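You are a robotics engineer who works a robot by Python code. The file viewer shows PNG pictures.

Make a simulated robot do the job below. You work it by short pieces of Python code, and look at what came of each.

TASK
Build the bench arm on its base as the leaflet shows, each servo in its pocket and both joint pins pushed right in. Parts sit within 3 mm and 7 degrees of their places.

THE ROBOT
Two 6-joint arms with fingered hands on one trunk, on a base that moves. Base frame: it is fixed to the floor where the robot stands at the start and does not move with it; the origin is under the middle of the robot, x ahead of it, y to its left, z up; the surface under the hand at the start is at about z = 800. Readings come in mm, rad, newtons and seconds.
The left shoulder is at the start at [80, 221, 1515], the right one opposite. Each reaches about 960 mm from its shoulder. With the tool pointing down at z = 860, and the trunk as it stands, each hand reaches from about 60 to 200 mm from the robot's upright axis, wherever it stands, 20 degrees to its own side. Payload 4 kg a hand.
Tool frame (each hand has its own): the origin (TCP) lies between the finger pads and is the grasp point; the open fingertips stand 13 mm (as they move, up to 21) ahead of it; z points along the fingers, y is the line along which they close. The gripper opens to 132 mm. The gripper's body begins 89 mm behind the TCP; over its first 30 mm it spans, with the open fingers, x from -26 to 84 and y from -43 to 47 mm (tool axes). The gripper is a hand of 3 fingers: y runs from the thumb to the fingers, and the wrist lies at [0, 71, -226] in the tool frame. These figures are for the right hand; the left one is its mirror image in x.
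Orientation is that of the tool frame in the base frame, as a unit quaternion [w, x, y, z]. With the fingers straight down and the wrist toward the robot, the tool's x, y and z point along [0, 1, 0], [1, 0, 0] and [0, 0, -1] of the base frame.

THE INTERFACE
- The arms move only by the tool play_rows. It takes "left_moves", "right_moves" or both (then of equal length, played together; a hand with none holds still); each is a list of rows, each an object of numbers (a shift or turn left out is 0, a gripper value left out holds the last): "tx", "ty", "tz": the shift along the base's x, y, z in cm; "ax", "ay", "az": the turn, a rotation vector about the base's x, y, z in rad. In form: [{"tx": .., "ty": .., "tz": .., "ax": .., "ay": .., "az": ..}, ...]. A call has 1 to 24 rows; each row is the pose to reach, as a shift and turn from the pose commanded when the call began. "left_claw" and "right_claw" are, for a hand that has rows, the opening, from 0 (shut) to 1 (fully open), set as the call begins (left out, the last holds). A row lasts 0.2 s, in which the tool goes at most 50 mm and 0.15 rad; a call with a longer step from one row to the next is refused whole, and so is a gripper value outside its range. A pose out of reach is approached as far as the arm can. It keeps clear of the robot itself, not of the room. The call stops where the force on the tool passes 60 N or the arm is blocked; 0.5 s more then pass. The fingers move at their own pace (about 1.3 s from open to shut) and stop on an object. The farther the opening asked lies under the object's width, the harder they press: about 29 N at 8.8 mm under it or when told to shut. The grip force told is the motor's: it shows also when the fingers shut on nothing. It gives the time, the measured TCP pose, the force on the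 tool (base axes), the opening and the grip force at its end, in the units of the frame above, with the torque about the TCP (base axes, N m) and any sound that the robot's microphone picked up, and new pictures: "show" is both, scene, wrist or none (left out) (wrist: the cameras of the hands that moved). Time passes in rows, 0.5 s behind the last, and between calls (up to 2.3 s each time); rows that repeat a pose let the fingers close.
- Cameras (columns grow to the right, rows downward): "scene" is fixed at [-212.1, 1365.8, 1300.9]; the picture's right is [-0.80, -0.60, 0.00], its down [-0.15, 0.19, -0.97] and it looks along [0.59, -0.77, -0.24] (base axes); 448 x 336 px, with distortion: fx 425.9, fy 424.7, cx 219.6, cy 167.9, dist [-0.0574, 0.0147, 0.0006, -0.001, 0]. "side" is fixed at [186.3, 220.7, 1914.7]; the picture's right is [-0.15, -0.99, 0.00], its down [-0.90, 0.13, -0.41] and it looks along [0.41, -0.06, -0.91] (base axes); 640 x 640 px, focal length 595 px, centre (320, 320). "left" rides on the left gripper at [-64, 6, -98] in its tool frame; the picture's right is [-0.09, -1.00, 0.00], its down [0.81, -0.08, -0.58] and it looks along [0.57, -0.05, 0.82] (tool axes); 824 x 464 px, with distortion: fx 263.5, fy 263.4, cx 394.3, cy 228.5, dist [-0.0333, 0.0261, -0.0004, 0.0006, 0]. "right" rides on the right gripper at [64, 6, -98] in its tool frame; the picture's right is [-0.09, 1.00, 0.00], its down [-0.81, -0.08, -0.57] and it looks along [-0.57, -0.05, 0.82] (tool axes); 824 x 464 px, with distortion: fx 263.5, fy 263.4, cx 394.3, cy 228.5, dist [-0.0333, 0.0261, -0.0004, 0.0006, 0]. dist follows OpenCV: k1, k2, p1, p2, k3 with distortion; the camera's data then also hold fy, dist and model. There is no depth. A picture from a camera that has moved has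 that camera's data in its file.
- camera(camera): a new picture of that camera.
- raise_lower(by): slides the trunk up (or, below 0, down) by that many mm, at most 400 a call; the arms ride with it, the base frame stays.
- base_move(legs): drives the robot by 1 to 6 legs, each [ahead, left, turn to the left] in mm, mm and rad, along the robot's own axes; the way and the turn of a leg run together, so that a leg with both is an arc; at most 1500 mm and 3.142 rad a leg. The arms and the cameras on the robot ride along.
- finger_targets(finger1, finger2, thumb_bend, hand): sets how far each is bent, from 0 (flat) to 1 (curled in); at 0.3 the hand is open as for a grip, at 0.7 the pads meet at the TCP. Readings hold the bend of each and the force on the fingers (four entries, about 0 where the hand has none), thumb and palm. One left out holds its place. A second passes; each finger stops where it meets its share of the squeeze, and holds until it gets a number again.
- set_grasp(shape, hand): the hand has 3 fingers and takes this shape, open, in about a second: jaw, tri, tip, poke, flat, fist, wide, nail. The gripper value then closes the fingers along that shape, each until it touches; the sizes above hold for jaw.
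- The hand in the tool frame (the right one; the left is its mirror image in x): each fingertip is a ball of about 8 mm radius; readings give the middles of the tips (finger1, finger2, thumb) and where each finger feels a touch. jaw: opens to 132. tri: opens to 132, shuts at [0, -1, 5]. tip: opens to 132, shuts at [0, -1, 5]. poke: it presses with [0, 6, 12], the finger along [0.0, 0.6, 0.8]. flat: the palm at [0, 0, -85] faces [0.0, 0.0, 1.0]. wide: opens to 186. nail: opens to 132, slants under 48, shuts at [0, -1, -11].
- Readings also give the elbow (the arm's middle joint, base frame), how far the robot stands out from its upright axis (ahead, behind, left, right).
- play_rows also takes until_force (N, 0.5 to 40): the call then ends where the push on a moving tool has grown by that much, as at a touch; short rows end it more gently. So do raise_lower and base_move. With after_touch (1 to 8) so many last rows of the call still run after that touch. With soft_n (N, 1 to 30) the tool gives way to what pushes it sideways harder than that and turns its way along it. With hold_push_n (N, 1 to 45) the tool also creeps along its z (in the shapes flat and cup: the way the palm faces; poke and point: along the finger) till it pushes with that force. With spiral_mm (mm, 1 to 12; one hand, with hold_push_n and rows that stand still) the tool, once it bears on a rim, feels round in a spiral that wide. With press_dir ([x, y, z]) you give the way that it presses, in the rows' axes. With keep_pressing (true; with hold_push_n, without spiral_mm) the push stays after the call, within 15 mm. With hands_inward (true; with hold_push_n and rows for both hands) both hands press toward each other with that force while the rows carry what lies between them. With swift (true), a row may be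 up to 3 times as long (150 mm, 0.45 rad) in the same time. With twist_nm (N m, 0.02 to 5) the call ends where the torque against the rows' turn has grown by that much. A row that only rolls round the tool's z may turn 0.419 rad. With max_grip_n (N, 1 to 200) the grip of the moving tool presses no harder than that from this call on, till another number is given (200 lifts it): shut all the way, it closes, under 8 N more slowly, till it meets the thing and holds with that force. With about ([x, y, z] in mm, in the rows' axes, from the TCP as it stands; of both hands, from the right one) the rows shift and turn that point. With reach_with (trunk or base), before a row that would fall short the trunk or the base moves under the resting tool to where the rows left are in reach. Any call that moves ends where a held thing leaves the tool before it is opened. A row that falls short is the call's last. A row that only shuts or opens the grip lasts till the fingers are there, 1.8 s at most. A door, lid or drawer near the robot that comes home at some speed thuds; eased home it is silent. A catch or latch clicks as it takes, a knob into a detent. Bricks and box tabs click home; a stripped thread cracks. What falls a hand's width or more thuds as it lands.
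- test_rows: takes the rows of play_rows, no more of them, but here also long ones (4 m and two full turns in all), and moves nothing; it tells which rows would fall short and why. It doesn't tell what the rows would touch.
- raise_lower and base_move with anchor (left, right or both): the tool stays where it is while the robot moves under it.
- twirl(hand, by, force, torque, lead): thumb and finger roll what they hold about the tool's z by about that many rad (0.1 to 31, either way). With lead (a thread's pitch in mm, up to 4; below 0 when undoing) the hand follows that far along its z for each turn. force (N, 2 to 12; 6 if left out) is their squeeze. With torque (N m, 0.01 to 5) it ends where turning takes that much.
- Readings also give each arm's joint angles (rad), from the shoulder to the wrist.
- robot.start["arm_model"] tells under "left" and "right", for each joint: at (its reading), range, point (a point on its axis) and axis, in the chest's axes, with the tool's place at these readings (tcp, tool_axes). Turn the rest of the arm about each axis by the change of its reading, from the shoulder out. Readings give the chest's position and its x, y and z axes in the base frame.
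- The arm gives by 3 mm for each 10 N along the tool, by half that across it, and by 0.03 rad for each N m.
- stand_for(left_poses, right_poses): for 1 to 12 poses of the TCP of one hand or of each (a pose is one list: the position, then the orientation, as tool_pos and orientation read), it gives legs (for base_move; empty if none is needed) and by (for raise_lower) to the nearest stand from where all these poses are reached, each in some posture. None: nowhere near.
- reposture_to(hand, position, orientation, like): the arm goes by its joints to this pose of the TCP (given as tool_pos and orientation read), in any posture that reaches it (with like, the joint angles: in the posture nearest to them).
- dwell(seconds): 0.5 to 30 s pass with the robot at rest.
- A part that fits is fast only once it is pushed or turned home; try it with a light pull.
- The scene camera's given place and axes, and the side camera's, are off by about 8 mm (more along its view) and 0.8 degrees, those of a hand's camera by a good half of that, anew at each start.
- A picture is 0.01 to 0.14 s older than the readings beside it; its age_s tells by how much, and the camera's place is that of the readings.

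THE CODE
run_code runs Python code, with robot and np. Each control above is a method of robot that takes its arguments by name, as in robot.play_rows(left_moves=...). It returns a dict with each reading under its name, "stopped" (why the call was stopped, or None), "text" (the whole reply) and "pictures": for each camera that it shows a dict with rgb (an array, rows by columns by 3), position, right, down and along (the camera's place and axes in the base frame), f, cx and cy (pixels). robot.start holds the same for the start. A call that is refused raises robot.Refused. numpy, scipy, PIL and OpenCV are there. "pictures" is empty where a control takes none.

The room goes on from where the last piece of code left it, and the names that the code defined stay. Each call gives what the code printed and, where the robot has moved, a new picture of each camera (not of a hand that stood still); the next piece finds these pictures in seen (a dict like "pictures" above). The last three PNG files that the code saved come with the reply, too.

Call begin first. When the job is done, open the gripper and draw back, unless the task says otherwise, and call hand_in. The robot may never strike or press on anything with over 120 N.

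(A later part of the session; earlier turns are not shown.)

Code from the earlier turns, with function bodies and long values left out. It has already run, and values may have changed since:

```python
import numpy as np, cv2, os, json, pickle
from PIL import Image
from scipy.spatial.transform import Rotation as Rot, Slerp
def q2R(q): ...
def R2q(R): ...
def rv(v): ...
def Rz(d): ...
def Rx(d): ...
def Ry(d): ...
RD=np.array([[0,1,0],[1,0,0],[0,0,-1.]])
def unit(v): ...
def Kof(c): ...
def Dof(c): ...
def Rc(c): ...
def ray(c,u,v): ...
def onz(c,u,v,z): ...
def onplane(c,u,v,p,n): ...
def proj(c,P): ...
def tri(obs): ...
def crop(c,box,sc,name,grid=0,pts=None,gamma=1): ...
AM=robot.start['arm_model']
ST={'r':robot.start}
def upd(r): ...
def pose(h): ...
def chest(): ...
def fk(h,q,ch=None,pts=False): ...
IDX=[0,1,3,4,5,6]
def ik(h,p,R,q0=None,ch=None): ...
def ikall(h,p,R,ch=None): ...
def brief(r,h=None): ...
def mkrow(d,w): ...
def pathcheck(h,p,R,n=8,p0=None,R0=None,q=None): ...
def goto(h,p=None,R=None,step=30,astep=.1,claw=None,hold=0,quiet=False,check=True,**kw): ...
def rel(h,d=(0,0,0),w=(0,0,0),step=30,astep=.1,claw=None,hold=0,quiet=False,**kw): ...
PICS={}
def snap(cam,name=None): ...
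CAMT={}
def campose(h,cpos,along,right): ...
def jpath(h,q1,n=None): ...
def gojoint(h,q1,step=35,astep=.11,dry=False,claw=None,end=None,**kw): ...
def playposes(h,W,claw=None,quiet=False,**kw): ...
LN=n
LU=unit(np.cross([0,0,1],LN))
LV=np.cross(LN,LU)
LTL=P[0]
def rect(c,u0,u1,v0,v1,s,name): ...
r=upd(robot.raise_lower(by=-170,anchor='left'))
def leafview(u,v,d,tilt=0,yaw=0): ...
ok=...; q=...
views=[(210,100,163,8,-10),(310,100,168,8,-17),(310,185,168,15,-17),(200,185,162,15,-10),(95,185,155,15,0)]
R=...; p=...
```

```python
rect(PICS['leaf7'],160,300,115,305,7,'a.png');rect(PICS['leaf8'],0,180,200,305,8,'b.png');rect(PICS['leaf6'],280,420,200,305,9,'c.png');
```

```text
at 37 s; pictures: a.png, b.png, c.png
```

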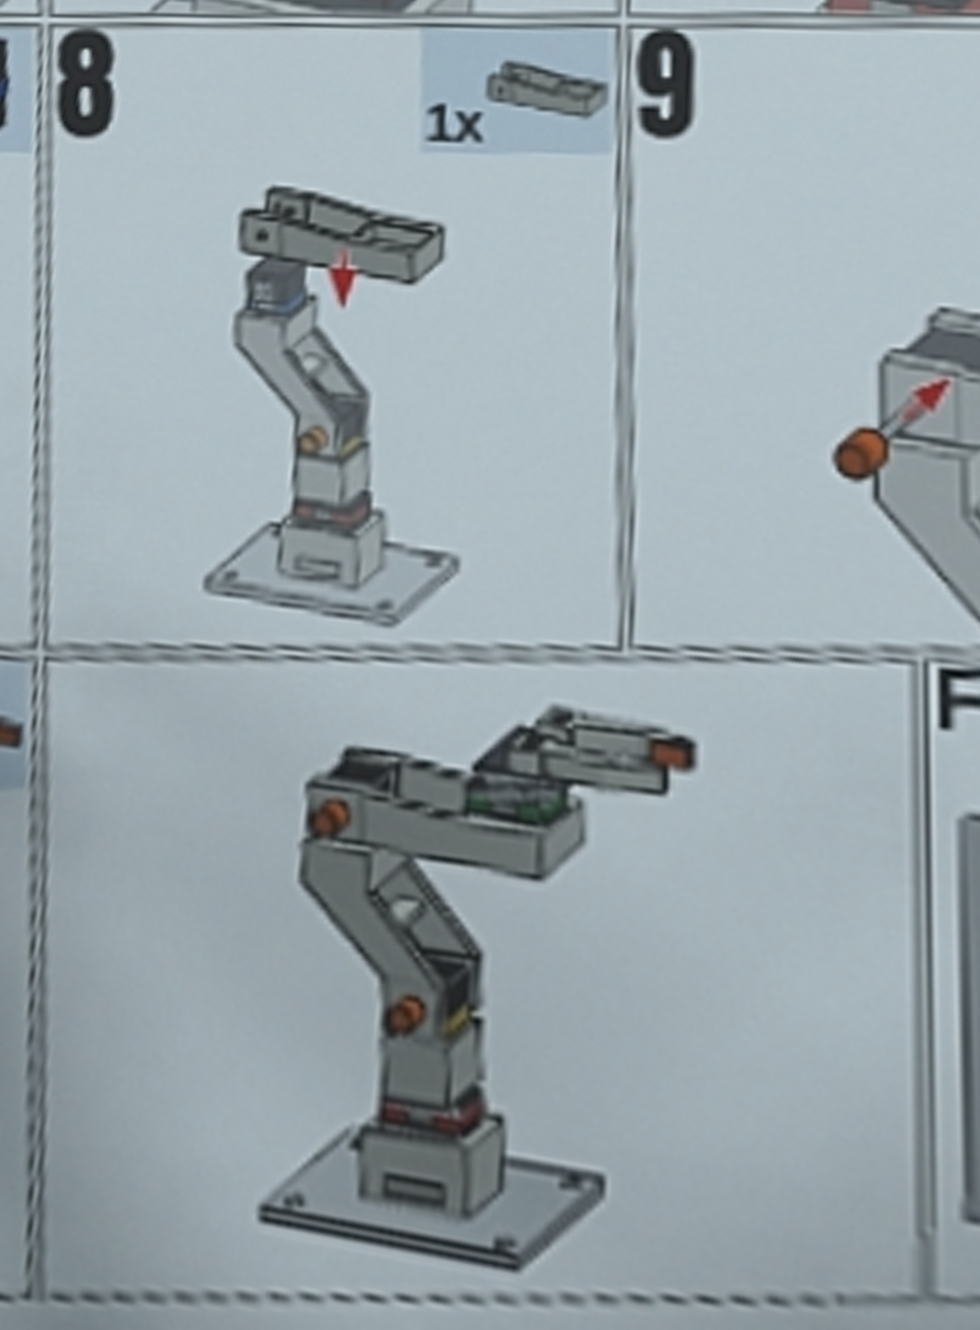

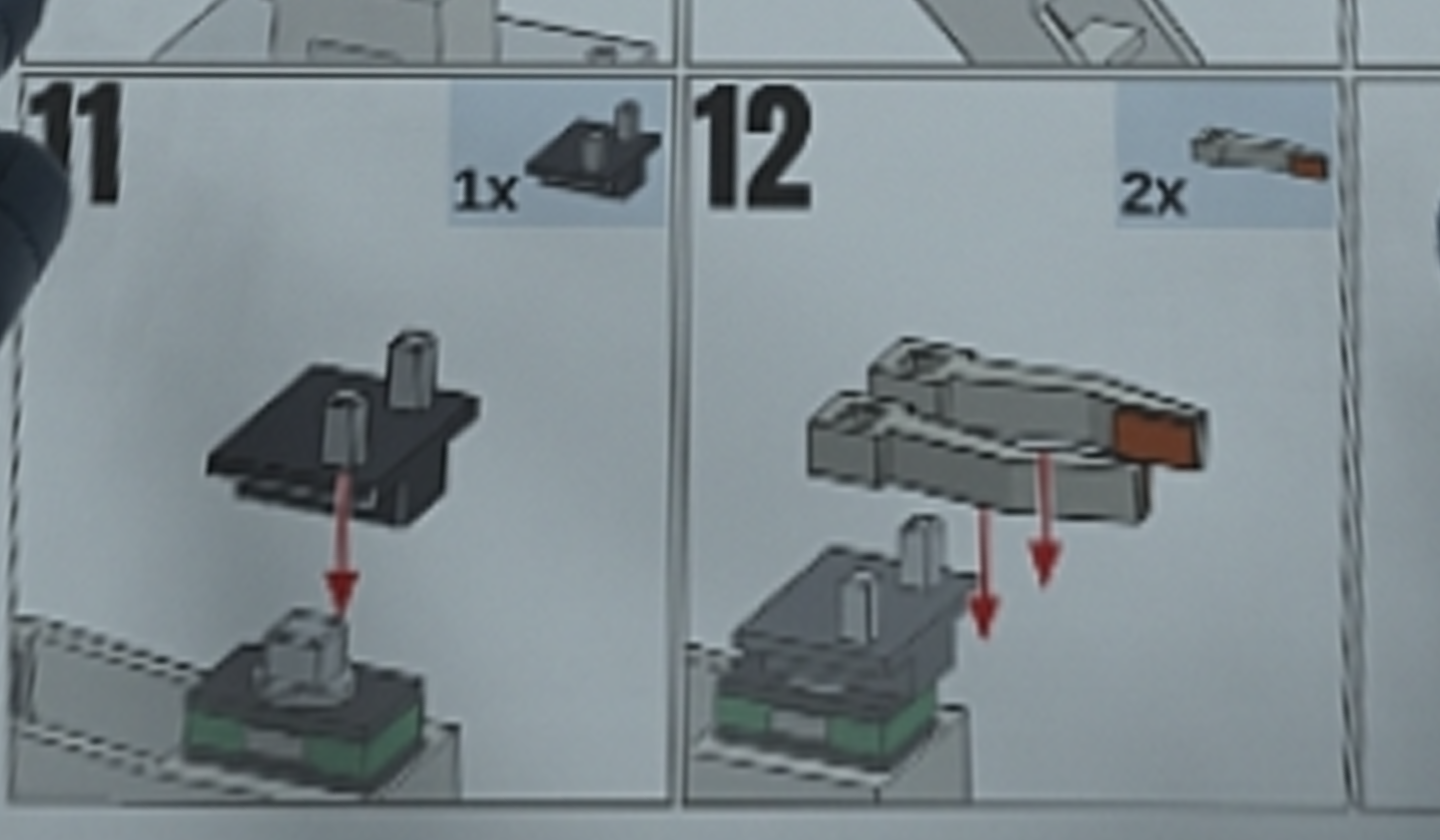

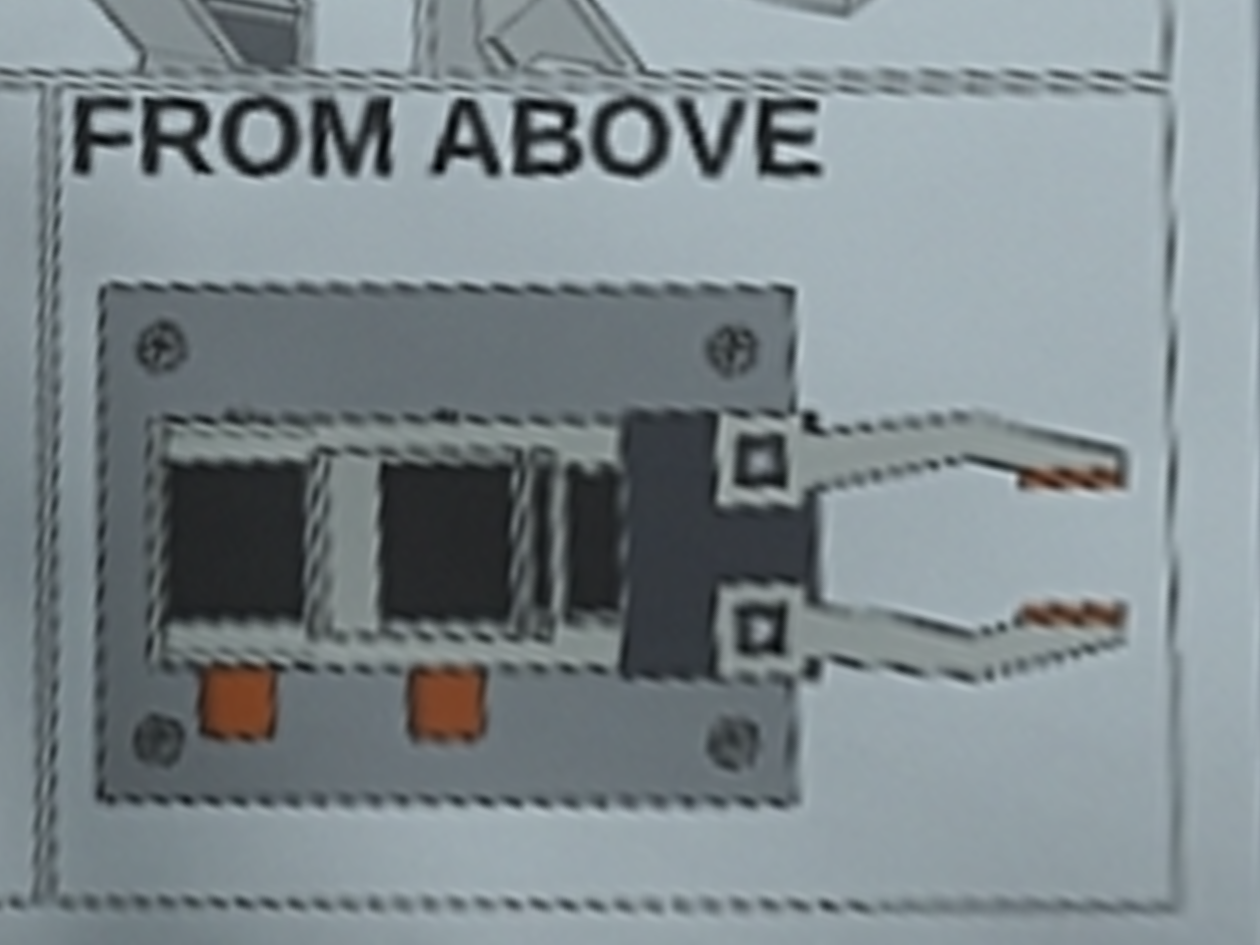

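```python
for n,c in PICS.items():
    if c['cam'] in('left','right'):
        print(n,c['tR'].T@(c['position']-c['tp']),np.degrees(Rot.from_matrix(c['tR'].T@Rc(c)@CAMT[c['cam']][1].T).as_rotvec()))
goto('left',[640,80,1020])
print(ST['r']['text'])
print(open('now.json').read()[:1500])
for dz in (0,100,170):
    ch=(chest()[0]+[0,0,dz],chest()[1])
    for nm,pp in dict(base=(604,79,850),top=(604,79,1080),red=(748,631,825),palm=(866,355,815),f1=(839,534,810),cube=(668,-185,825),pin=(460,490,860),f2=(457,309,810)).items():
        print(dz,nm,[(yaw,max([m for q,m in ikall('left',np.array(pp,float),Rz(yaw)@RD,ch)]+[-1])) for yaw in (45,90,135,180,225,270)])
```

```text
leaf0 [ 63.35   7.69 -99.68] [ 0.06 -0.02 -0.03]
leaf1 [ 63.58   5.47 -99.67] [0.04 0.12 0.03]
leaf2 [-64.44   4.9  -96.83] [0.01 0.01 0.17]
leaf3 [-65.26   4.61 -96.67] [ 0.11 -0.32  0.02]
leaf4 [-64.3    5.86 -97.28] [ 0.01 -0.02  0.06]
leaf5 [-64.94   5.76 -96.43] [-0.03 -0.13  0.02]
leaf6 [-65.11   4.86 -96.96] [ 0.07 -0.12 -0.14]
leaf7 [-66.13   3.82 -98.35] [-0.08 -0.17  0.1 ]
leaf8 [-64.7    5.85 -97.17] [ 0.03 -0.14  0.03]
t=38.1 stop=None | l p=[640.0, 78.7, 1020.7] F=[0.2, 0.3, 0.2] T=[-0.02, 0.02, 0.02] w=131.8 g=0.1
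time: 38.1
left_tool_pos: [640.0, 78.7, 1020.7]
left_orientation: [0.647, -0.001, 0.76, 0.062]
left_wrist_force: [0.2, 0.3, 0.2]
left_wrist_torque: [-0.02, 0.02, 0.02]
left_gripper_width: 131.8
left_gripper_force: 0.1
left_shape: jaw
left_bend: [0.3, 0.3, 0.3]
left_finger forces: [0.1, 0.1, 0.0, 0.1, 0.1, 0.1]
left_fingertips: [[-12.0, 73.9, 5.0], [12.1, 73.4, 5.2], [0.3, -74.7, 4.0]]
left_joint angles: [-0.274, -0.068, 0.0, 2.025, 0.564, -0.653, 1.072]
left_elbow: [92.0, 216.8, 967.8]
right_tool_pos: [558.6, -450.3, 1031.2]
right_orientation: [-0.006, 0.643, 0.063, 0.763]
right_wrist_force: [0.0, 0.6, 0.2]
right_wrist_torque: [0.03, -0.02, 0.01]
right_gripper_width: 131.8
right_gripper_force: 0.0
right_shape: jaw
right_bend: [0.3, 0.3, 0.3]
right_finger forces: [0.0, 0.0, 0.1, 0.0, 0.0, 0.0]
right_fingertips: [[11.9, 74.2, 5.2], [-12.5, 74.1, 5.5], [-0.4, -74.9, 5.1]]
right_joint angles: [0.888, 0.093, 0.0, 1.663, 1.663, -1.677, 0.016]
right_elbow: [126.8, -276.5, 973.0]
left joints allow a turn about the tool's z of: [5.061, -0.524]
trunk travel left (down, up): [-597.0, 243.0]
robot x, y, heading: [-3.4, -1.7, 0.004]
stands out: [663.0, 290.0, 308.0, 602.0]
chest position: [2.0, -1.2, 1345.1]
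chest axes: [[1.0, 0.0, -0.0017], [0.0, 1.0, 0.0008], [0.0017, -0.0008, 1.0]]
{"scene": "pics/033_scene", "right": "pics/033_right", "left": "pics/033_left", "side": "pics/033_side"}
0 base [(45, -1), (90, 0.31), (135, 0.45), (180, 0.15), (225, 0.46), (270, 0.04)]
0 top [(45, -1), (90, -1), (135, 0.16), (180, 0.04), (225, 0.01), (270, -1)]
0 red [(45, -1), (90, -1), (135, -1), (180, -1), (225, -1), (270, -1)]
0 palm [(45, -1), (90, -1), (135, -1), (180, -1), (225, -1), (270, -1)]
0 f1 [(45, -1), (90, -1), (135, -1), (180, -1), (225, -1), (270, -1)]
0 cube [(45, -1), (90, -1), (135, 0.16), (180, 0.26), (225, -1), (270, -1)]
0 pin [(45, -1), (90, -1), (135, 0.16), (180, 0.51), (225, 0.04), (270, 0.41)]
0 f2 [(45, -1), (90, -1), (135, 0.44), (180, 0.16), (225, 0.51), (270, 0.24)]
100 base [(45, 0.17), (90, 0.53), (135, 0.57), (180, 0.22), (225, 0.69), (270, 0.28)]
100 top [(45, -1), (90, 0.07), (135, 0.32), (180, 0.09), (225, 0.19), (270, -1)]
100 red [(45, -1), (90, -1), (135, -1), (180, -1), (225, -1), (270, -1)]
100 palm [(45, -1), (90, -1), (135, -1), (180, -1), (225, -1), (270, -1)]
100 f1 [(45, -1), (90, -1), (135, -1), (180, -1), (225, -1), (270, -1)]
100 cube [(45, -1), (90, -1), (135, -1), (180, -1), (225, -1), (270, -1)]
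100 pin [(45, -1), (90, -1), (135, 0.37), (180, 0.64), (225, 0.09), (270, 0.64)]
100 f2 [(45, -1), (90, 0.19), (135, 0.67), (180, 0.23), (225, 0.65), (270, 0.47)]
170 base [(45, -1), (90, 0.73), (135, 0.69), (180, 0.29), (225, 0.87), (270, 0.37)]
170 top [(45, -1), (90, 0.19), (135, 0.39), (180, 0.12), (225, 0.33), (270, -1)]
170 red [(45, -1), (90, -1), (135, -1), (180, -1), (225, -1), (270, -1)]
170 palm [(45, -1), (90, -1), (135, -1), (180, -1), (225, -1), (270, -1)]
170 f1 [(45, -1), (90, -1), (135, -1), (180, -1), (225, -1), (270, -1)]
170 cube [(45, -1), (90, -1), (135, -1), (180, -1), (225, -1), (270, -1)]
170 pin [(45, 0.0), (90, 0.16), (135, 0.53), (180, 0.75), (225, 0.13), (270, 0.81)]
170 f2 [(45, 0.08), (90, 0.36), (135, 0.83), (180, 0.3), (225, 0.77), (270, 0.63)]
at 38 s; pictures: scene, left, side
```

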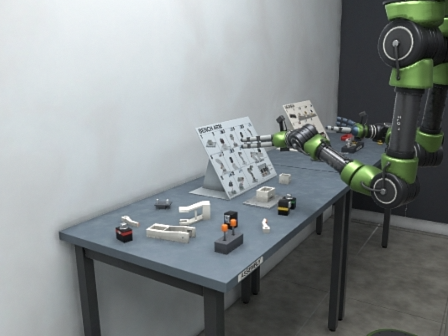

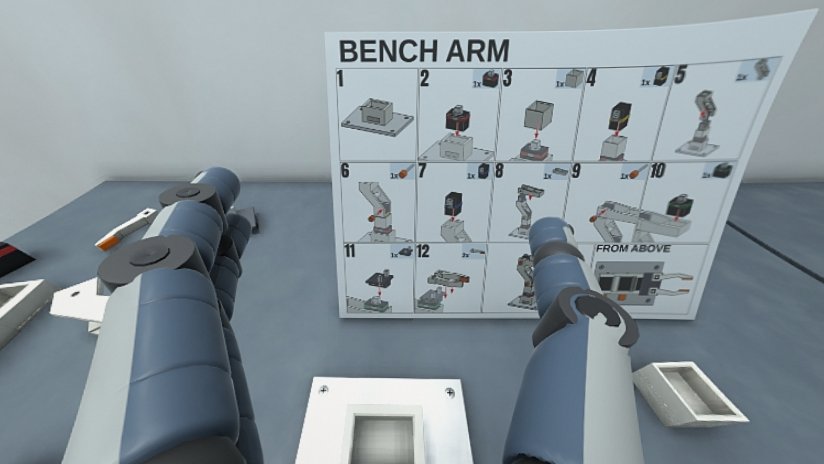

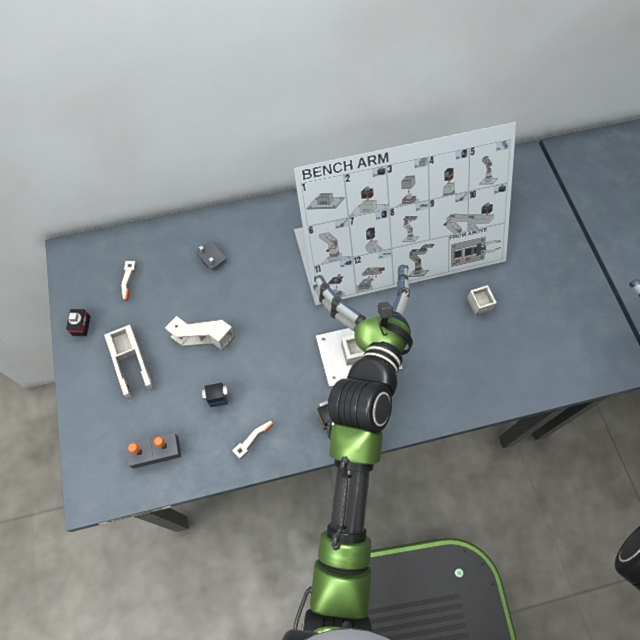

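```python
import time; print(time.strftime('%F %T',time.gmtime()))
S=PICS['side1']
for z in (200,300): print(onz(S,450,541,z),onz(S,320,600,z),onz(S,505,600,z))
print(onz(S,66,529,800),onz(S,640,390,800))
for bx,by,dz in ((110,130,120),(130,200,120)):
    ch=(chest()[0]+[bx,by,dz],chest()[1])
    for nm,pp in dict(base=(604,79,850),top=(604,79,1080),red=(748,631,825),palm=(866,355,815),f1=(839,534,810),cube=(668,-185,825),pin=(460,490,860),f2=(457,309,810)).items():
        print(bx,by,dz,nm,[(yaw,max([m for q,m in ikall('left',np.array(pp,float),Rz(yaw)@RD,ch)]+[-1])) for yaw in (90,135,180,225,270)])
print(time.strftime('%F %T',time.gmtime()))
```

```text
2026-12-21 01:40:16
[ 250.88 -145.1   200.  ] [159.97 224.62 200.  ] [  88.53 -252.72  200.  ]
[ 247.11 -123.77  300.  ] [161.51 224.39 300.  ] [  94.23 -225.11  300.  ]
[348.7  652.25 800.  ] [ 443.7  -449.79  800.  ]
110 130 120 base [(90, 0.7), (135, 0.17), (180, 0.63), (225, 0.49), (270, 0.1)]
110 130 120 top [(90, 0.19), (135, 0.05), (180, 0.35), (225, 0.01), (270, -1)]
110 130 120 red [(90, -1), (135, -1), (180, 0.63), (225, 0.43), (270, -1)]
110 130 120 palm [(90, -1), (135, -1), (180, -1), (225, -1), (270, -1)]
110 130 120 f1 [(90, -1), (135, -1), (180, -1), (225, -1), (270, -1)]
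110 130 120 cube [(90, -1), (135, -1), (180, -1), (225, -1), (270, -1)]
110 130 120 pin [(90, -1), (135, 0.41), (180, 0.57), (225, 0.33), (270, 0.53)]
110 130 120 f2 [(90, 0.41), (135, 0.68), (180, 0.13), (225, 0.71), (270, 0.24)]
130 200 120 base [(90, 0.81), (135, -1), (180, 0.79), (225, 0.45), (270, 0.12)]
130 200 120 top [(90, 0.28), (135, -1), (180, 0.33), (225, -1), (270, -1)]
130 200 120 red [(90, -1), (135, 0.71), (180, 0.46), (225, 0.51), (270, 0.69)]
130 200 120 palm [(90, -1), (135, -1), (180, -1), (225, -1), (270, -1)]
130 200 120 f1 [(90, -1), (135, -1), (180, 0.28), (225, -1), (270, -1)]
130 200 120 cube [(90, -1), (135, -1), (180, -1), (225, -1), (270, -1)]
130 200 120 pin [(90, 0.04), (135, 0.55), (180, 0.34), (225, 0.49), (270, 0.39)]
130 200 120 f2 [(90, 0.59), (135, 0.53), (180, 0.59), (225, 0.57), (270, 0.09)]
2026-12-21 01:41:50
at 38 s; pictures: none, as the robot has not moved
```

```python
fast=r'''
def rv(v):
    v=np.asarray(v,float); a=np.sqrt(v@v)
    if a<1e-12: return np.eye(3)
    k=v/a; K=np.array([[0,-k[2],k[1]],[k[2],0,-k[0]],[-k[1],k[0],0]])
    return np.eye(3)+np.sin(a)*K+(1-np.cos(a))*K@K
def logR(R): return cv2.Rodrigues(np.ascontiguousarray(R,dtype=float))[0].ravel()
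AMN={h:dict(P=np.array(AM[h]['point']),A=np.array([unit(a) if np.any(a) else a for a in AM[h]['axis']]),at=np.array(AM[h]['at']),tcp=np.array(AM[h]['tcp']),T=np.array(AM[h]['tool_axes']).T,rg=np.array(AM[h]['range'])) for h in AM}
def fkj(h,q,ch):
    m=AMN[h]; R=np.eye(3); t=np.zeros(3); P=[];A=[]
    for i in IDX:
        p=m['P'][i]; P.append(R@p+t); A.append(R@m['A'][i])
        Ri=rv(m['A'][i]*(q[i]-m['at'][i])); t=t+R@(p-Ri@p); R=R@Ri
    cp,cR=ch; pos=R@m['tcp']+t; P=np.array(P);A=np.array(A)
    J=np.r_[cR@np.cross(A,pos-P).T,200*cR@A.T]
    return cp+cR@pos,cR@R@m['T'],J
def ik(h,p,R,q0=None,ch=None):
    ch=ch if ch is not None else chest()
    rg=AMN[h]['rg'][IDX].copy(); rg[2,0]=.2
    q=np.array(ST['r'][h+'_joint angles'] if q0 is None else q0,float)
    for it in range(60):
        a,B,J=fkj(h,q,ch); e=np.r_[p-a,200*logR(R@B.T)]
        if np.linalg.norm(e)<.05: break
        d=np.linalg.solve(J.T@J+25*np.eye(6),J.T@e); mx=np.abs(d).max()
        if mx>.4: d*=.4/mx
        qn=np.clip(q[IDX]+d,rg[:,0],rg[:,1])
        if np.abs(qn-q[IDX]).max()<1e-5: break
        q[IDX]=qn
    return q,float(np.linalg.norm(e)),float(np.min(np.minimum(q[IDX]-rg[:,0],rg[:,1]-q[IDX])))
'''
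open('h4.py','w').write(fast); exec(fast)
t=time.time();print(ikall('left',*pose('left')),time.time()-t)
goto('right',[430,-480,1080])
r=upd(robot.raise_lower(by=100));brief(r)
r=upd(robot.base_move(legs=[[100,130,0]]));brief(r);print(r['robot x, y, heading'],r['chest position'])
```

```text
[(array([-0.26, -0.06,  0.  ,  2.01, -2.56,  0.66, -2.09]), 0.31), (array([-0.26, -0.06,  0.  ,  2.01,  0.58, -0.66,  1.06]), 0.55)] 0.21581673622131348
t=40.4 stop=None | r p=[429.6, -478.7, 1080.3] F=[0.0, -0.4, 0.5] T=[0.0, 0.02, -0.02] w=131.8 g=0.1
t=42.3 stop=None | l p=[640.0, 78.1, 1120.4] F=[-0.3, -0.2, -0.4] T=[0.03, 0.01, 0.01] w=131.8 g=0.1 | r p=[429.8, -478.3, 1179.2] F=[0.1, 0.0, 0.8] T=[0.0, 0.02, -0.01] w=131.8 g=0.2
t=44.6 stop=None | l p=[739.2, 209.6, 1121.6] F=[-0.7, -0.1, -0.5] T=[0.02, 0.04, 0.01] w=131.8 g=0.1 | r p=[528.1, -348.7, 1179.7] F=[-0.3, -1.1, 0.3] T=[0.0, 0.02, -0.02] w=131.8 g=0.0
[99.6, 135.8, 0.005] [101.7, 129.6, 1444.4]
at 45 s; pictures: scene, right, left, side
```

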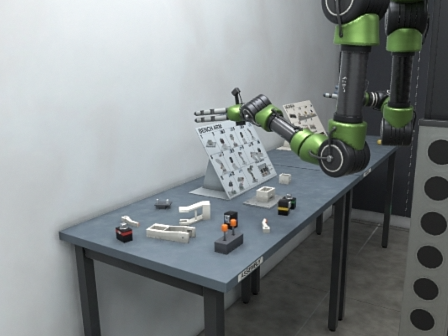

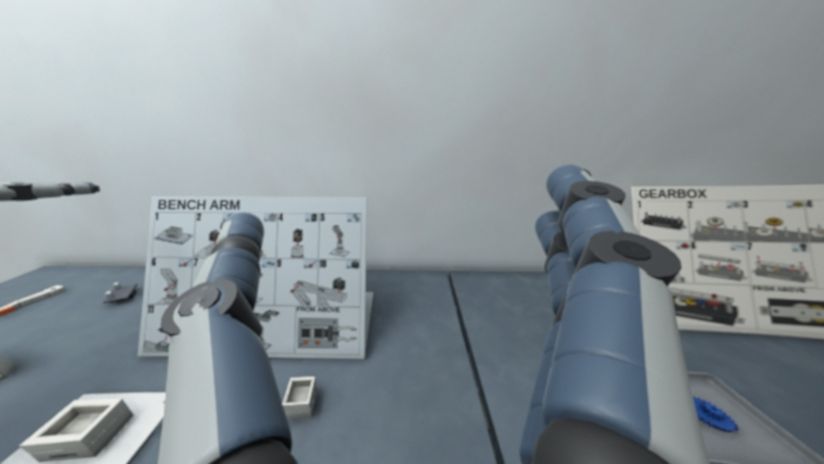

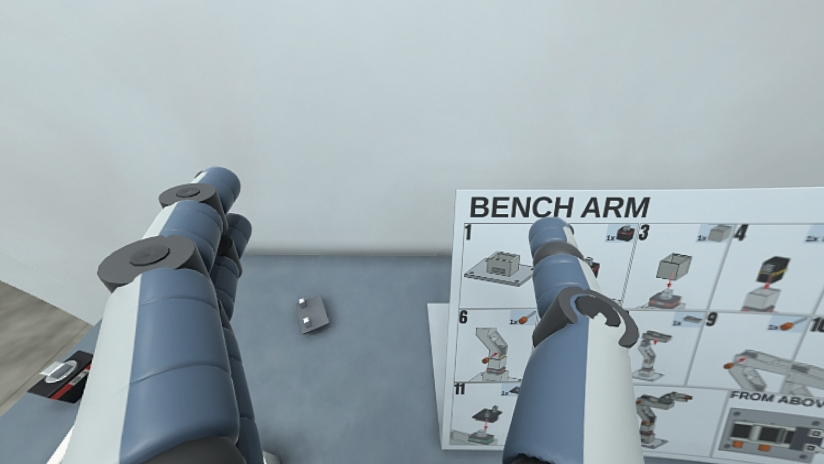

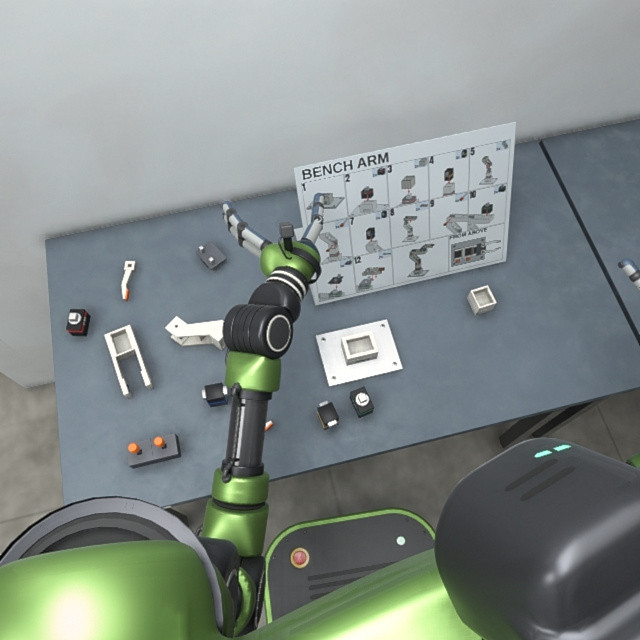

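```python
helper5=r'''
def spheres(h,q,ch=None,half=75):
    p,R,P=fk(h,q,ch,pts=True); sx=-1 if h=='left' else 1
    L=[((12,half,5),9),((-12,half,5),9),((0,-half,5),9),((12,half*.6+25,-45),14),((-12,half*.6+25,-45),14),((0,-half*.6-25,-45),14),((0,0,-110),48),((64*sx,6,-110),25),((0,35,-165),45)]
    S=[(p+R@np.array(a,float),r) for a,r in L]+[(P[5],60),((P[5]+P[4])/2,45),(P[4],50),(P[3],75)]
    return S
TOWER={'top':840}
def clear(S):
    out=[]
    for c,r in S:
        d=[]
        if c[0]>300: d.append((c[2]-800-r,'table'))
        x=c-LTL; u=x@LU; v=-x@LV; n=x@LN
        du=max(0,-u,u-422); dv=max(0,-v,v-305)
        d.append((np.sqrt(du**2+dv**2+n**2)-r,'leaflet'))
        d.append((-(c-np.array([960,700,0]))@unit([1,.09,0])-r,'wall'))
        out.append(min(d))
    return min(out)
def plan(h,p,R,q0=None,n=16,ch=None):
    q=np.array(ST['r'][h+'_joint angles'] if q0 is None else q0,float)
    p0,R0=fk(h,q,ch); w=logR(R@R0.T); Q=[];worst=(1e9,'');em=0;mm=9;j5=9;dj=0
    for i in range(1,n+1):
        qn,e,mg=ik(h,p0+(np.array(p)-p0)*i/n,rv(w*i/n)@R0,q,ch); dj=max(dj,np.abs(qn-q).max()); q=qn
        em=max(em,e);mm=min(mm,mg);j5=min(j5,abs(q[5]));worst=min(worst,clear(spheres(h,q,ch)))
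    return q,dict(err=round(em,1),margin=round(mm,2),j5=round(j5,2),dj=round(dj,2),clear=(round(worst[0]),worst[1]))
def lookat(h,T,dist,az,el,roll=0):
    """camera at azimuth az (deg, direction from target to camera in base xy), elevation el"""
    a=np.radians(az);e=np.radians(el); n=np.array([np.cos(a)*np.cos(e),np.sin(a)*np.cos(e),np.sin(e)])
    right=np.array([-np.sin(a),np.cos(a),0]); right=rv(-n*np.radians(roll))@right
    return campose(h,np.array(T)+n*dist,-n,right)
'''
open('h5.py','w').write(helper5); exec(helper5)
T=np.array([604,79,825.])
views=[(300,185,60,0),(215,185,55,0),(215,185,88,0),(215,140,60,0),(215,100,55,0),(215,60,58,0),(215,10,58,0)]
q=None
for v in views:
    p,R=lookat('left',T,*v); q,inf=plan('left',p,R,q); print(v,p,R[:,2],R[:,1],q,inf)
```

```text
(300, 185, 60, 0) [516.58  70.04 985.76] [ 0.9   0.08 -0.42] [-0.05  1.    0.08] [-1.04 -0.32  0.    2.03 -0.59 -0.63  2.44] {'err': 0.0, 'margin': 0.47, 'j5': np.float64(0.54), 'dj': np.float64(0.11), 'clear': (118, 'leaflet')}
(215, 185, 55, 0) [551.53  73.09 907.86] [ 0.94  0.08 -0.34] [-0.05  0.99  0.09] [-0.95 -0.26  0.    1.7  -0.97 -0.35  2.77] {'err': 0.0, 'margin': 0.23, 'j5': np.float64(0.35), 'dj': np.float64(0.04), 'clear': (91, 'table')}
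(215, 185, 88, 0) [604.97  77.77 923.25] [ 0.6   0.05 -0.8 ] [-0.01  1.    0.06] [-0.63 -0.05  0.    1.85  0.26 -0.96  1.9 ] {'err': 0.0, 'margin': 0.38, 'j5': np.float64(0.36), 'dj': np.float64(0.16), 'clear': (92, 'table')}
(215, 140, 60, 0) [568.41 107.16 912.15] [ 0.69 -0.58 -0.42] [0.67 0.74 0.08] [-0.2  -0.24  0.    1.74  1.19 -1.26  0.28] {'err': 0.0, 'margin': 0.68, 'j5': np.float64(0.88), 'dj': np.float64(0.12), 'clear': (95, 'table')}
(215, 100, 55, 0) [593.54 130.76 907.86] [ 0.16 -0.93 -0.34] [0.99 0.14 0.09] [ 0.    0.22  0.    1.17  1.11 -2.01 -0.22] {'err': 8.9, 'margin': 0.0, 'j5': np.float64(1.32), 'dj': np.float64(0.06), 'clear': (68, 'leaflet')}
(215, 60, 58, 0) [627.05 121.55 910.51] [-0.46 -0.8  -0.39] [ 0.84 -0.53  0.08] [-0.13  0.67  0.    0.6   0.56 -2.01 -0.78] {'err': 86.8, 'margin': 0.0, 'j5': np.float64(2.01), 'dj': np.float64(0.26), 'clear': (27, 'leaflet')}
(215, 10, 58, 0) [651.42  88.69 910.51] [-0.91 -0.16 -0.39] [ 0.14 -0.99  0.08] [-0.4   0.79  0.    0.6  -0.19 -2.01 -1.55] {'err': 108.8, 'margin': 0.0, 'j5': np.float64(1.94), 'dj': np.float64(0.35), 'clear': (30, 'leaflet')}
at 45 s; pictures: none, as the robot has not moved
```

```python
def safe(h,p,R,minclear=15,**kw):
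    q,inf=plan(h,p,R)
    if inf['err']>2 or inf['clear'][0]<minclear or inf['dj']>.9:
        print('NOT SAFE',inf,q); raise Exception('plan')
    return goto(h,p,R,check=False,**kw)
VW=[lookat('left',T,*v) for v in [(300,185,60,0),(215,185,50,0),(215,185,88,0),(215,140,60,0)]]
VW+=[(np.array([590,79,900.]),Rz(95)@RD),(np.array([590,60,900.]),Rz(140)@RD),(np.array([604,60,900.]),Rz(185)@RD),(np.array([615,65,900.]),Rz(215)@RD)]
q=None
for p,R in VW:
    q,inf=plan('left',p,R,q); print(p,q,inf)
```

```text
[516.58  70.04 985.76] [-1.04 -0.32  0.    2.03 -0.59 -0.63  2.44] {'err': 0.0, 'margin': 0.47, 'j5': np.float64(0.54), 'dj': np.float64(0.11), 'clear': (118, 'leaflet')}
[544.53  72.48 902.95] [-1.   -0.26  0.    1.63 -1.38 -0.36  3.  ] {'err': 30.1, 'margin': 0.0, 'j5': np.float64(0.36), 'dj': np.float64(0.08), 'clear': (86, 'table')}
[604.97  77.77 923.25] [-0.63 -0.05  0.    1.85  0.26 -0.96  1.9 ] {'err': 0.0, 'margin': 0.15, 'j5': np.float64(0.35), 'dj': np.float64(0.19), 'clear': (91, 'table')}
[568.41 107.16 912.15] [-0.2  -0.24  0.    1.74  1.19 -1.26  0.28] {'err': 0.0, 'margin': 0.68, 'j5': np.float64(0.88), 'dj': np.float64(0.12), 'clear': (95, 'table')}
[590.  79. 900.] [-0.45  0.2   0.    1.6   0.59 -1.42  2.14] {'err': 0.0, 'margin': 0.59, 'j5': np.float64(1.17), 'dj': np.float64(0.14), 'clear': (80, 'table')}
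[590.  60. 900.] [-0.6   0.15  0.    1.67  0.08 -1.12  3.  ] {'err': 6.6, 'margin': 0.0, 'j5': np.float64(1.12), 'dj': np.float64(0.06), 'clear': (86, 'table')}
[604.  60. 900.] [-0.69  0.32  0.    1.49 -0.48 -1.3   3.  ] {'err': 202.7, 'margin': 0.0, 'j5': np.float64(1.12), 'dj': np.float64(0.04), 'clear': (52, 'leaflet')}
[615.  65. 900.] [-0.67  0.56  0.    1.16 -0.66 -1.5   3.  ] {'err': 307.2, 'margin': 0.0, 'j5': np.float64(1.31), 'dj': np.float64(0.03), 'clear': (31, 'leaflet')}
at 45 s; pictures: none, as the robot has not moved
```

```python
VW=[lookat('left',T,*v) for v in [(300,185,60,0),(215,175,52,0),(215,185,88,0),(215,140,60,0)]]
VW+=[(np.array([590,79,900.]),Rz(95)@RD),(np.array([590,60,900.]),Rz(128)@RD)]
ims=[]
for i,(p,R) in enumerate(VW):
    safe('left',p,R,hold=2); c=snap('left','b%d'%i); ims.append(c['rgb'])
Image.fromarray(np.vstack([np.hstack(ims[i:i+2]) for i in (0,2,4)])).save('a.png')
print(ST['r']['left_joint angles'])
```

```text
t=47.5 stop=None | l p=[516.1, 72.2, 985.1] F=[-0.4, 0.3, 0.2] T=[-0.01, 0.01, -0.04] w=131.8 g=0.0
t=48.8 stop=None | l p=[546.8, 82.0, 903.1] F=[0.5, 0.8, 0.1] T=[0.01, -0.04, 0.04] w=131.8 g=0.0
t=50.9 stop=None | l p=[605.4, 77.9, 925.1] F=[0.4, -0.5, 0.0] T=[0.01, 0.0, 0.01] w=131.8 g=0.1
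t=53.4 stop=None | l p=[568.6, 105.5, 911.2] F=[-0.3, 0.0, -0.4] T=[0.0, -0.01, 0.0] w=131.8 g=0.1
t=56.9 stop=None | l p=[590.4, 78.7, 899.8] F=[0.4, -0.2, -0.1] T=[0.01, -0.01, -0.04] w=131.8 g=0.1
t=58.6 stop=None | l p=[589.4, 60.6, 899.6] F=[-0.5, -0.1, -0.1] T=[-0.02, 0.03, -0.04] w=131.8 g=0.1
[-0.571, 0.148, 0.0, 1.669, 0.237, -1.155, 2.779]
at 59 s; pictures: scene, left, side, a.png
```

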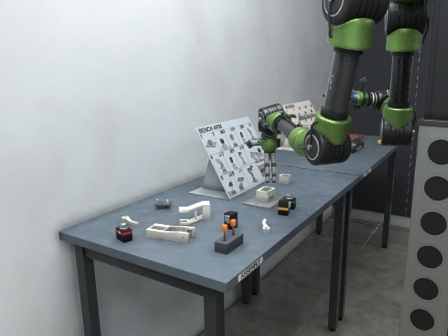

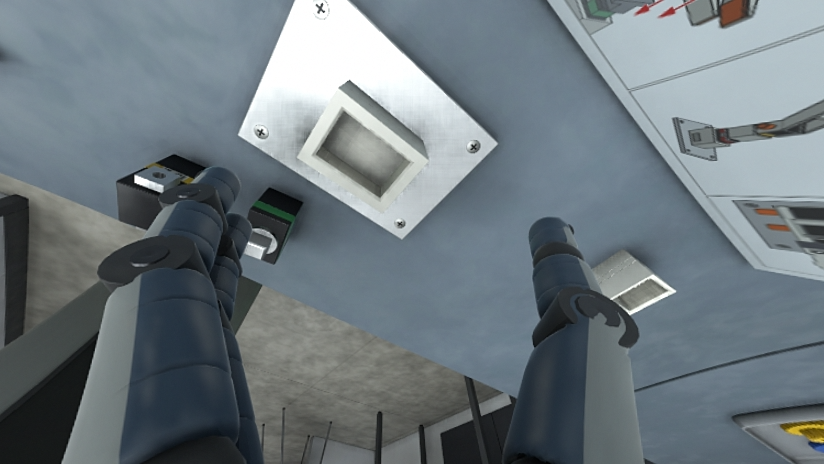

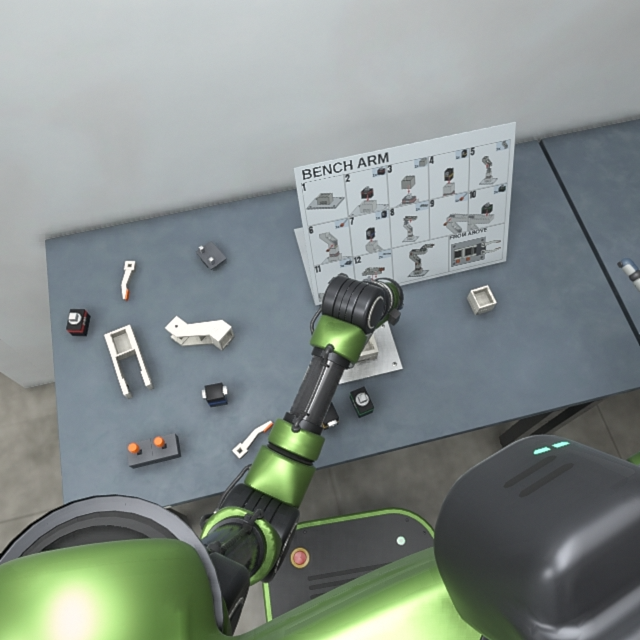

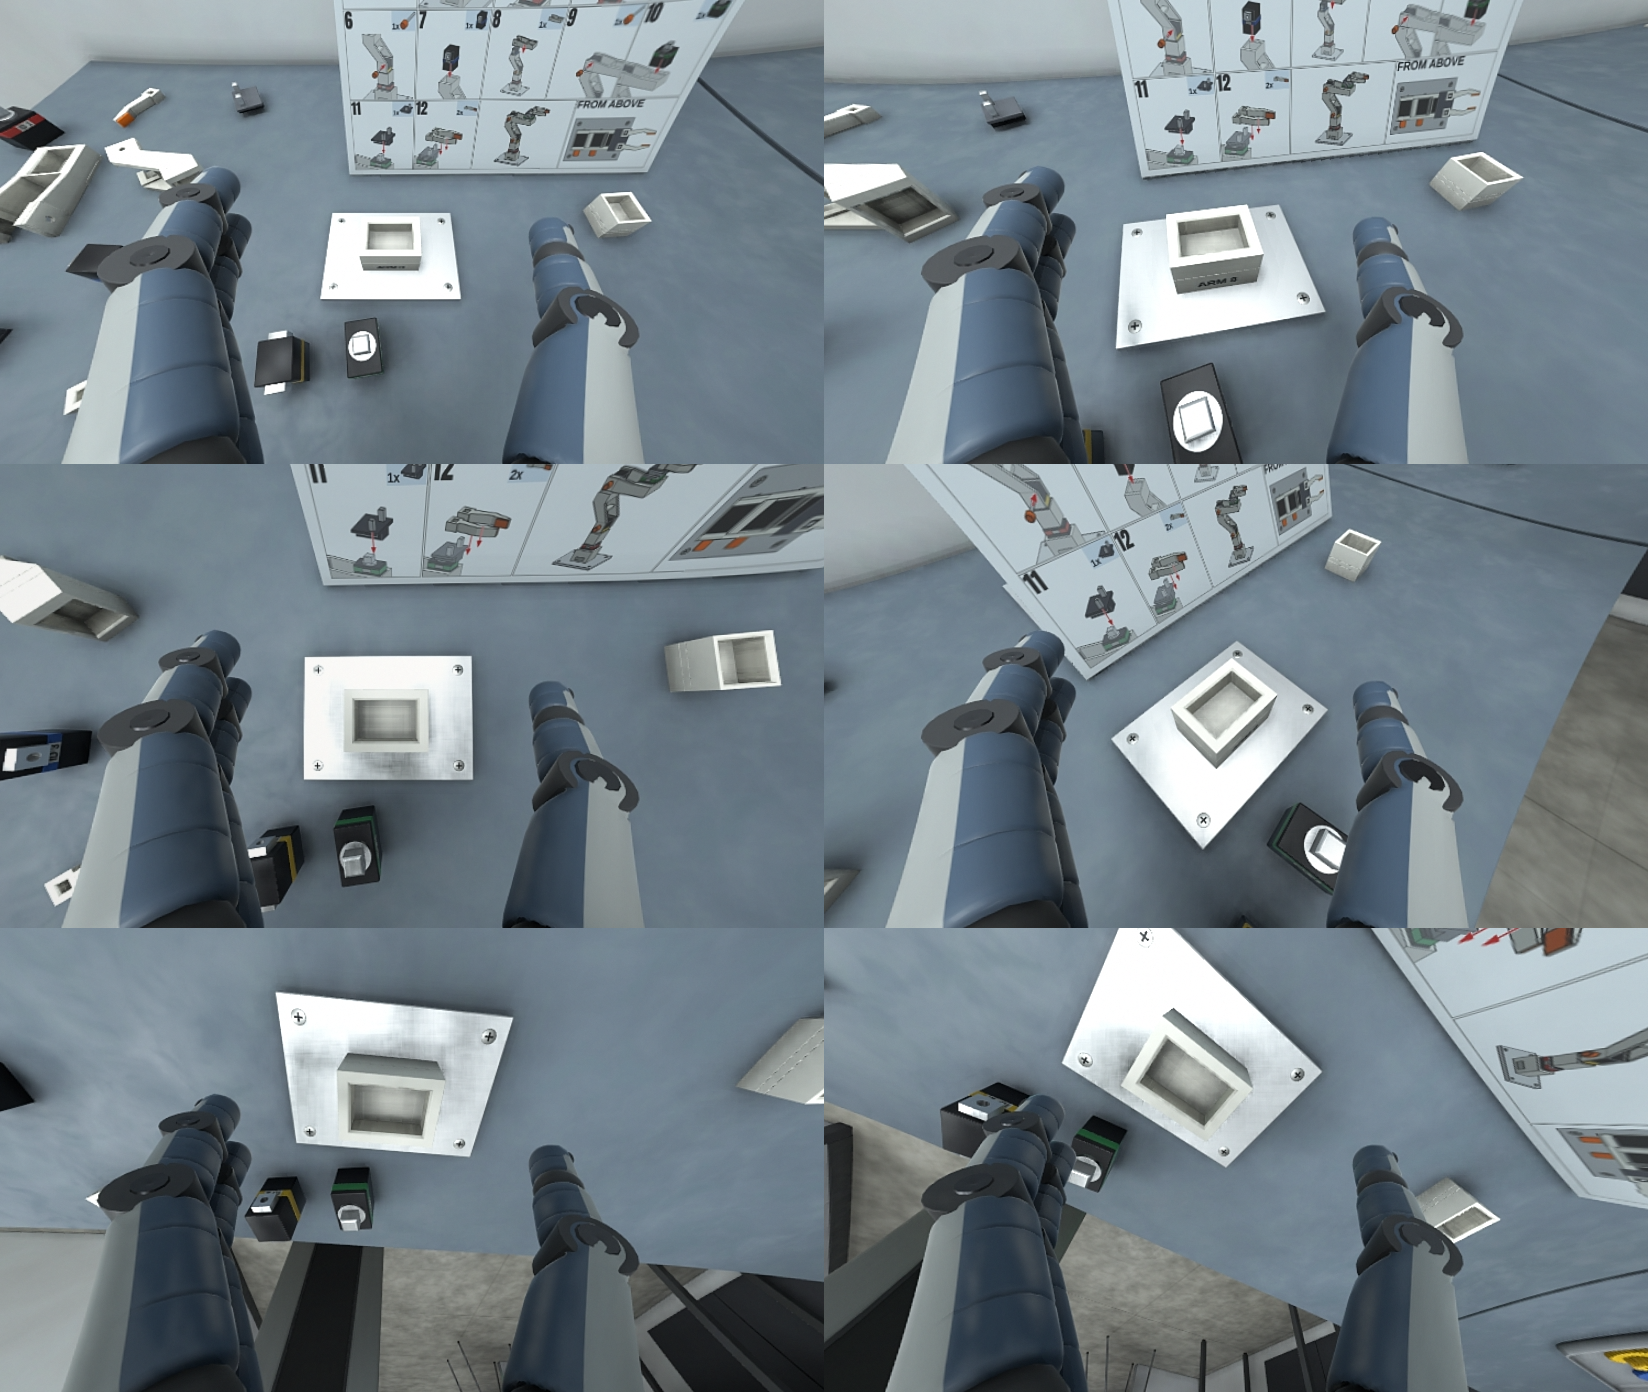

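```python
TG=dict(gy=(490,128,825),bl=(540,360,820),pin=(463,490,840),fore=(657,532,815),up=(680,385,820),red=(748,631,820),f1=(839,534,806),palm=(866,355,810),f2=(457,309,806))
SV=[('gy',215,185,88),('gy',215,140,62),('f2',215,185,88),('bl',215,190,85),('bl',215,180,55),('pin',215,200,85),('pin',215,200,55),('up',215,200,88),('up',215,215,50),('up',215,150,55),('palm',215,185,55),('palm',200,185,80),('f1',215,200,80),('f1',215,200,50),('red',200,220,80),('red',200,220,50),('fore',215,200,88),('fore',215,190,50),('fore',215,240,55)]
q=None
for n,d,az,el in SV:
    p,R=lookat('left',TG[n],d,az,el); q,inf=plan('left',p,R,q); print(n,az,el,p,q,inf)
```

```text
gy 185 88 [490.97 126.77 923.25] [-0.75 -0.38  0.    2.13  0.16 -0.89  2.03] {'err': 0.0, 'margin': 0.27, 'j5': np.float64(0.89), 'dj': np.float64(0.05), 'clear': (88, 'table')}
gy 140 62 [456.76 154.18 913.68] [-0.07 -0.54  0.    1.98  1.18 -1.36  0.19] {'err': 0.0, 'margin': 0.43, 'j5': np.float64(0.78), 'dj': np.float64(0.14), 'clear': (96, 'table')}
f2 185 88 [457.97 307.77 904.25] [ 0.13 -0.65  0.    2.22  0.8  -1.17  1.03] {'err': 0.0, 'margin': 0.34, 'j5': np.float64(1.17), 'dj': np.float64(0.06), 'clear': (87, 'table')}
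bl 190 85 [536.01 357.97 918.16] [ 0.26 -0.45  0.    2.14  0.8  -1.25  1.05] {'err': 0.0, 'margin': 0.34, 'j5': np.float64(1.18), 'dj': np.float64(0.01), 'clear': (88, 'table')}
bl 180 55 [487.21 358.69 902.86] [ 0.68 -0.63  0.    1.9   1.3  -1.35 -0.07] {'err': 0.0, 'margin': 0.43, 'j5': np.float64(1.17), 'dj': np.float64(0.07), 'clear': (86, 'table')}
pin 200 85 [459.42 487.3  938.16] [ 0.9  -0.49  0.    2.22  0.9  -1.62  0.77] {'err': 0.0, 'margin': 0.35, 'j5': np.float64(1.36), 'dj': np.float64(0.05), 'clear': (88, 'table')}
pin 200 55 [413.84 470.71 922.86] [ 1.45 -0.67  0.    1.98  1.19 -1.74 -0.17] {'err': 0.0, 'margin': 0.27, 'j5': np.float64(1.57), 'dj': np.float64(0.06), 'clear': (106, 'table')}
up 200 88 [681.26 384.06 918.25] [ 0.16 -0.05  0.    1.83  0.64 -1.17  1.36] {'err': 0.0, 'margin': 0.42, 'j5': np.float64(1.02), 'dj': np.float64(0.17), 'clear': (101, 'table')}
up 215 50 [631.76 349.62 897.95] [-0.27 -0.31  0.    1.65 -1.39 -0.16  3.  ] {'err': 22.1, 'margin': 0.0, 'j5': np.float64(0.13), 'dj': np.float64(0.56), 'clear': (80, 'table')}
up 150 55 [633.63 410.26 902.86] [ 0.64  0.04  0.    1.39  1.19 -1.83 -0.09] {'err': 0.0, 'margin': 0.18, 'j5': np.float64(0.04), 'dj': np.float64(1.62), 'clear': (81, 'table')}
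palm 185 55 [813.53 349.09 892.86] [ 0.12  0.16  0.    1.21  1.32 -0.76  0.2 ] {'err': 0.0, 'margin': 0.24, 'j5': np.float64(0.76), 'dj': np.float64(0.07), 'clear': (76, 'table')}
palm 185 80 [855.94 352.8  892.64] [ 0.12  0.4   0.    1.1   0.88 -1.03  0.86] {'err': 0.0, 'margin': 0.9, 'j5': np.float64(0.77), 'dj': np.float64(0.06), 'clear': (75, 'table')}
f1 200 80 [827.4  528.38 903.41] [ 0.38  0.38  0.    1.16  0.86 -1.06  0.9 ] {'err': 0.0, 'margin': 0.91, 'j5': np.float64(1.03), 'dj': np.float64(0.02), 'clear': (76, 'table')}
f1 200 50 [783.25 512.31 883.95] [ 0.39  0.14  0.    1.14  1.5  -0.74 -0.05] {'err': 0.0, 'margin': 0.94, 'j5': np.float64(0.74), 'dj': np.float64(0.08), 'clear': (64, 'table')}
red 220 80 [741.02 623.43 902.64] [ 0.52  0.21  0.    1.4   0.73 -0.95  1.13] {'err': 0.0, 'margin': 0.97, 'j5': np.float64(0.73), 'dj': np.float64(0.09), 'clear': (68, 'table')}
red 220 50 [710.41 597.75 886.46] [ 0.47  0.    0.    1.32  1.5  -0.48  0.05] {'err': 0.0, 'margin': 1.09, 'j5': np.float64(0.48), 'dj': np.float64(0.12), 'clear': (67, 'table')}
fore 200 88 [658.26 531.06 913.25] [ 0.55  0.02  0.    1.72  0.81 -1.41  1.05] {'err': 0.0, 'margin': 0.6, 'j5': np.float64(0.52), 'dj': np.float64(0.15), 'clear': (71, 'table')}
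fore 190 50 [598.33 520.32 892.95] [ 0.81 -0.21  0.    1.55  1.36 -1.31 -0.07] {'err': 0.0, 'margin': 0.62, 'j5': np.float64(1.26), 'dj': np.float64(0.08), 'clear': (73, 'table')}
fore 240 55 [631.74 485.63 897.86] [-0.03 -0.22  0.    1.63 -1.07 -0.37  2.89] {'err': 0.0, 'margin': 0.11, 'j5': np.float64(0.12), 'dj': np.float64(0.86), 'clear': (74, 'table')}
at 59 s; pictures: none, as the robot has not moved
```

```python
SV=[('gy',215,185,88),('gy',215,145,62),('f2',215,185,88),('bl',215,190,85),('bl',215,190,58),('pin',215,205,85),('pin',215,215,58),('up',215,200,88),('up',215,195,52),('up',215,160,58),('palm',215,185,55),('palm',200,185,80),('f1',215,200,80),('f1',215,200,50),('red',200,220,80),('red',200,220,50),('fore',215,200,88),('fore',215,190,50)]
ims=[]
for i,(n,d,az,el) in enumerate(SV):
    p,R=lookat('left',TG[n],d,az,el); safe('left',p,R,hold=2,quiet=True); c=snap('left','s%d'%i)
    a=crop(c,(254,100,534,380),2,None); cv2.putText(a,'s%d %s'%(i,n),(5,20),0,.7,(255,255,0),2); ims.append(a)
for k,nm in enumerate('abc'):
    Image.fromarray(np.vstack([np.hstack(ims[6*k+i:6*k+i+3]) for i in (0,3)])).save(nm+'.png')
brief(ST['r'],'left')
```

```text
t=90.8 stop=None | l p=[598.1, 518.8, 894.9] F=[-0.2, 0.0, -0.6] T=[0.0, 0.01, 0.03] w=131.8 g=0.1
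at 91 s; pictures: scene, left, side, a.png, b.png, c.png
```

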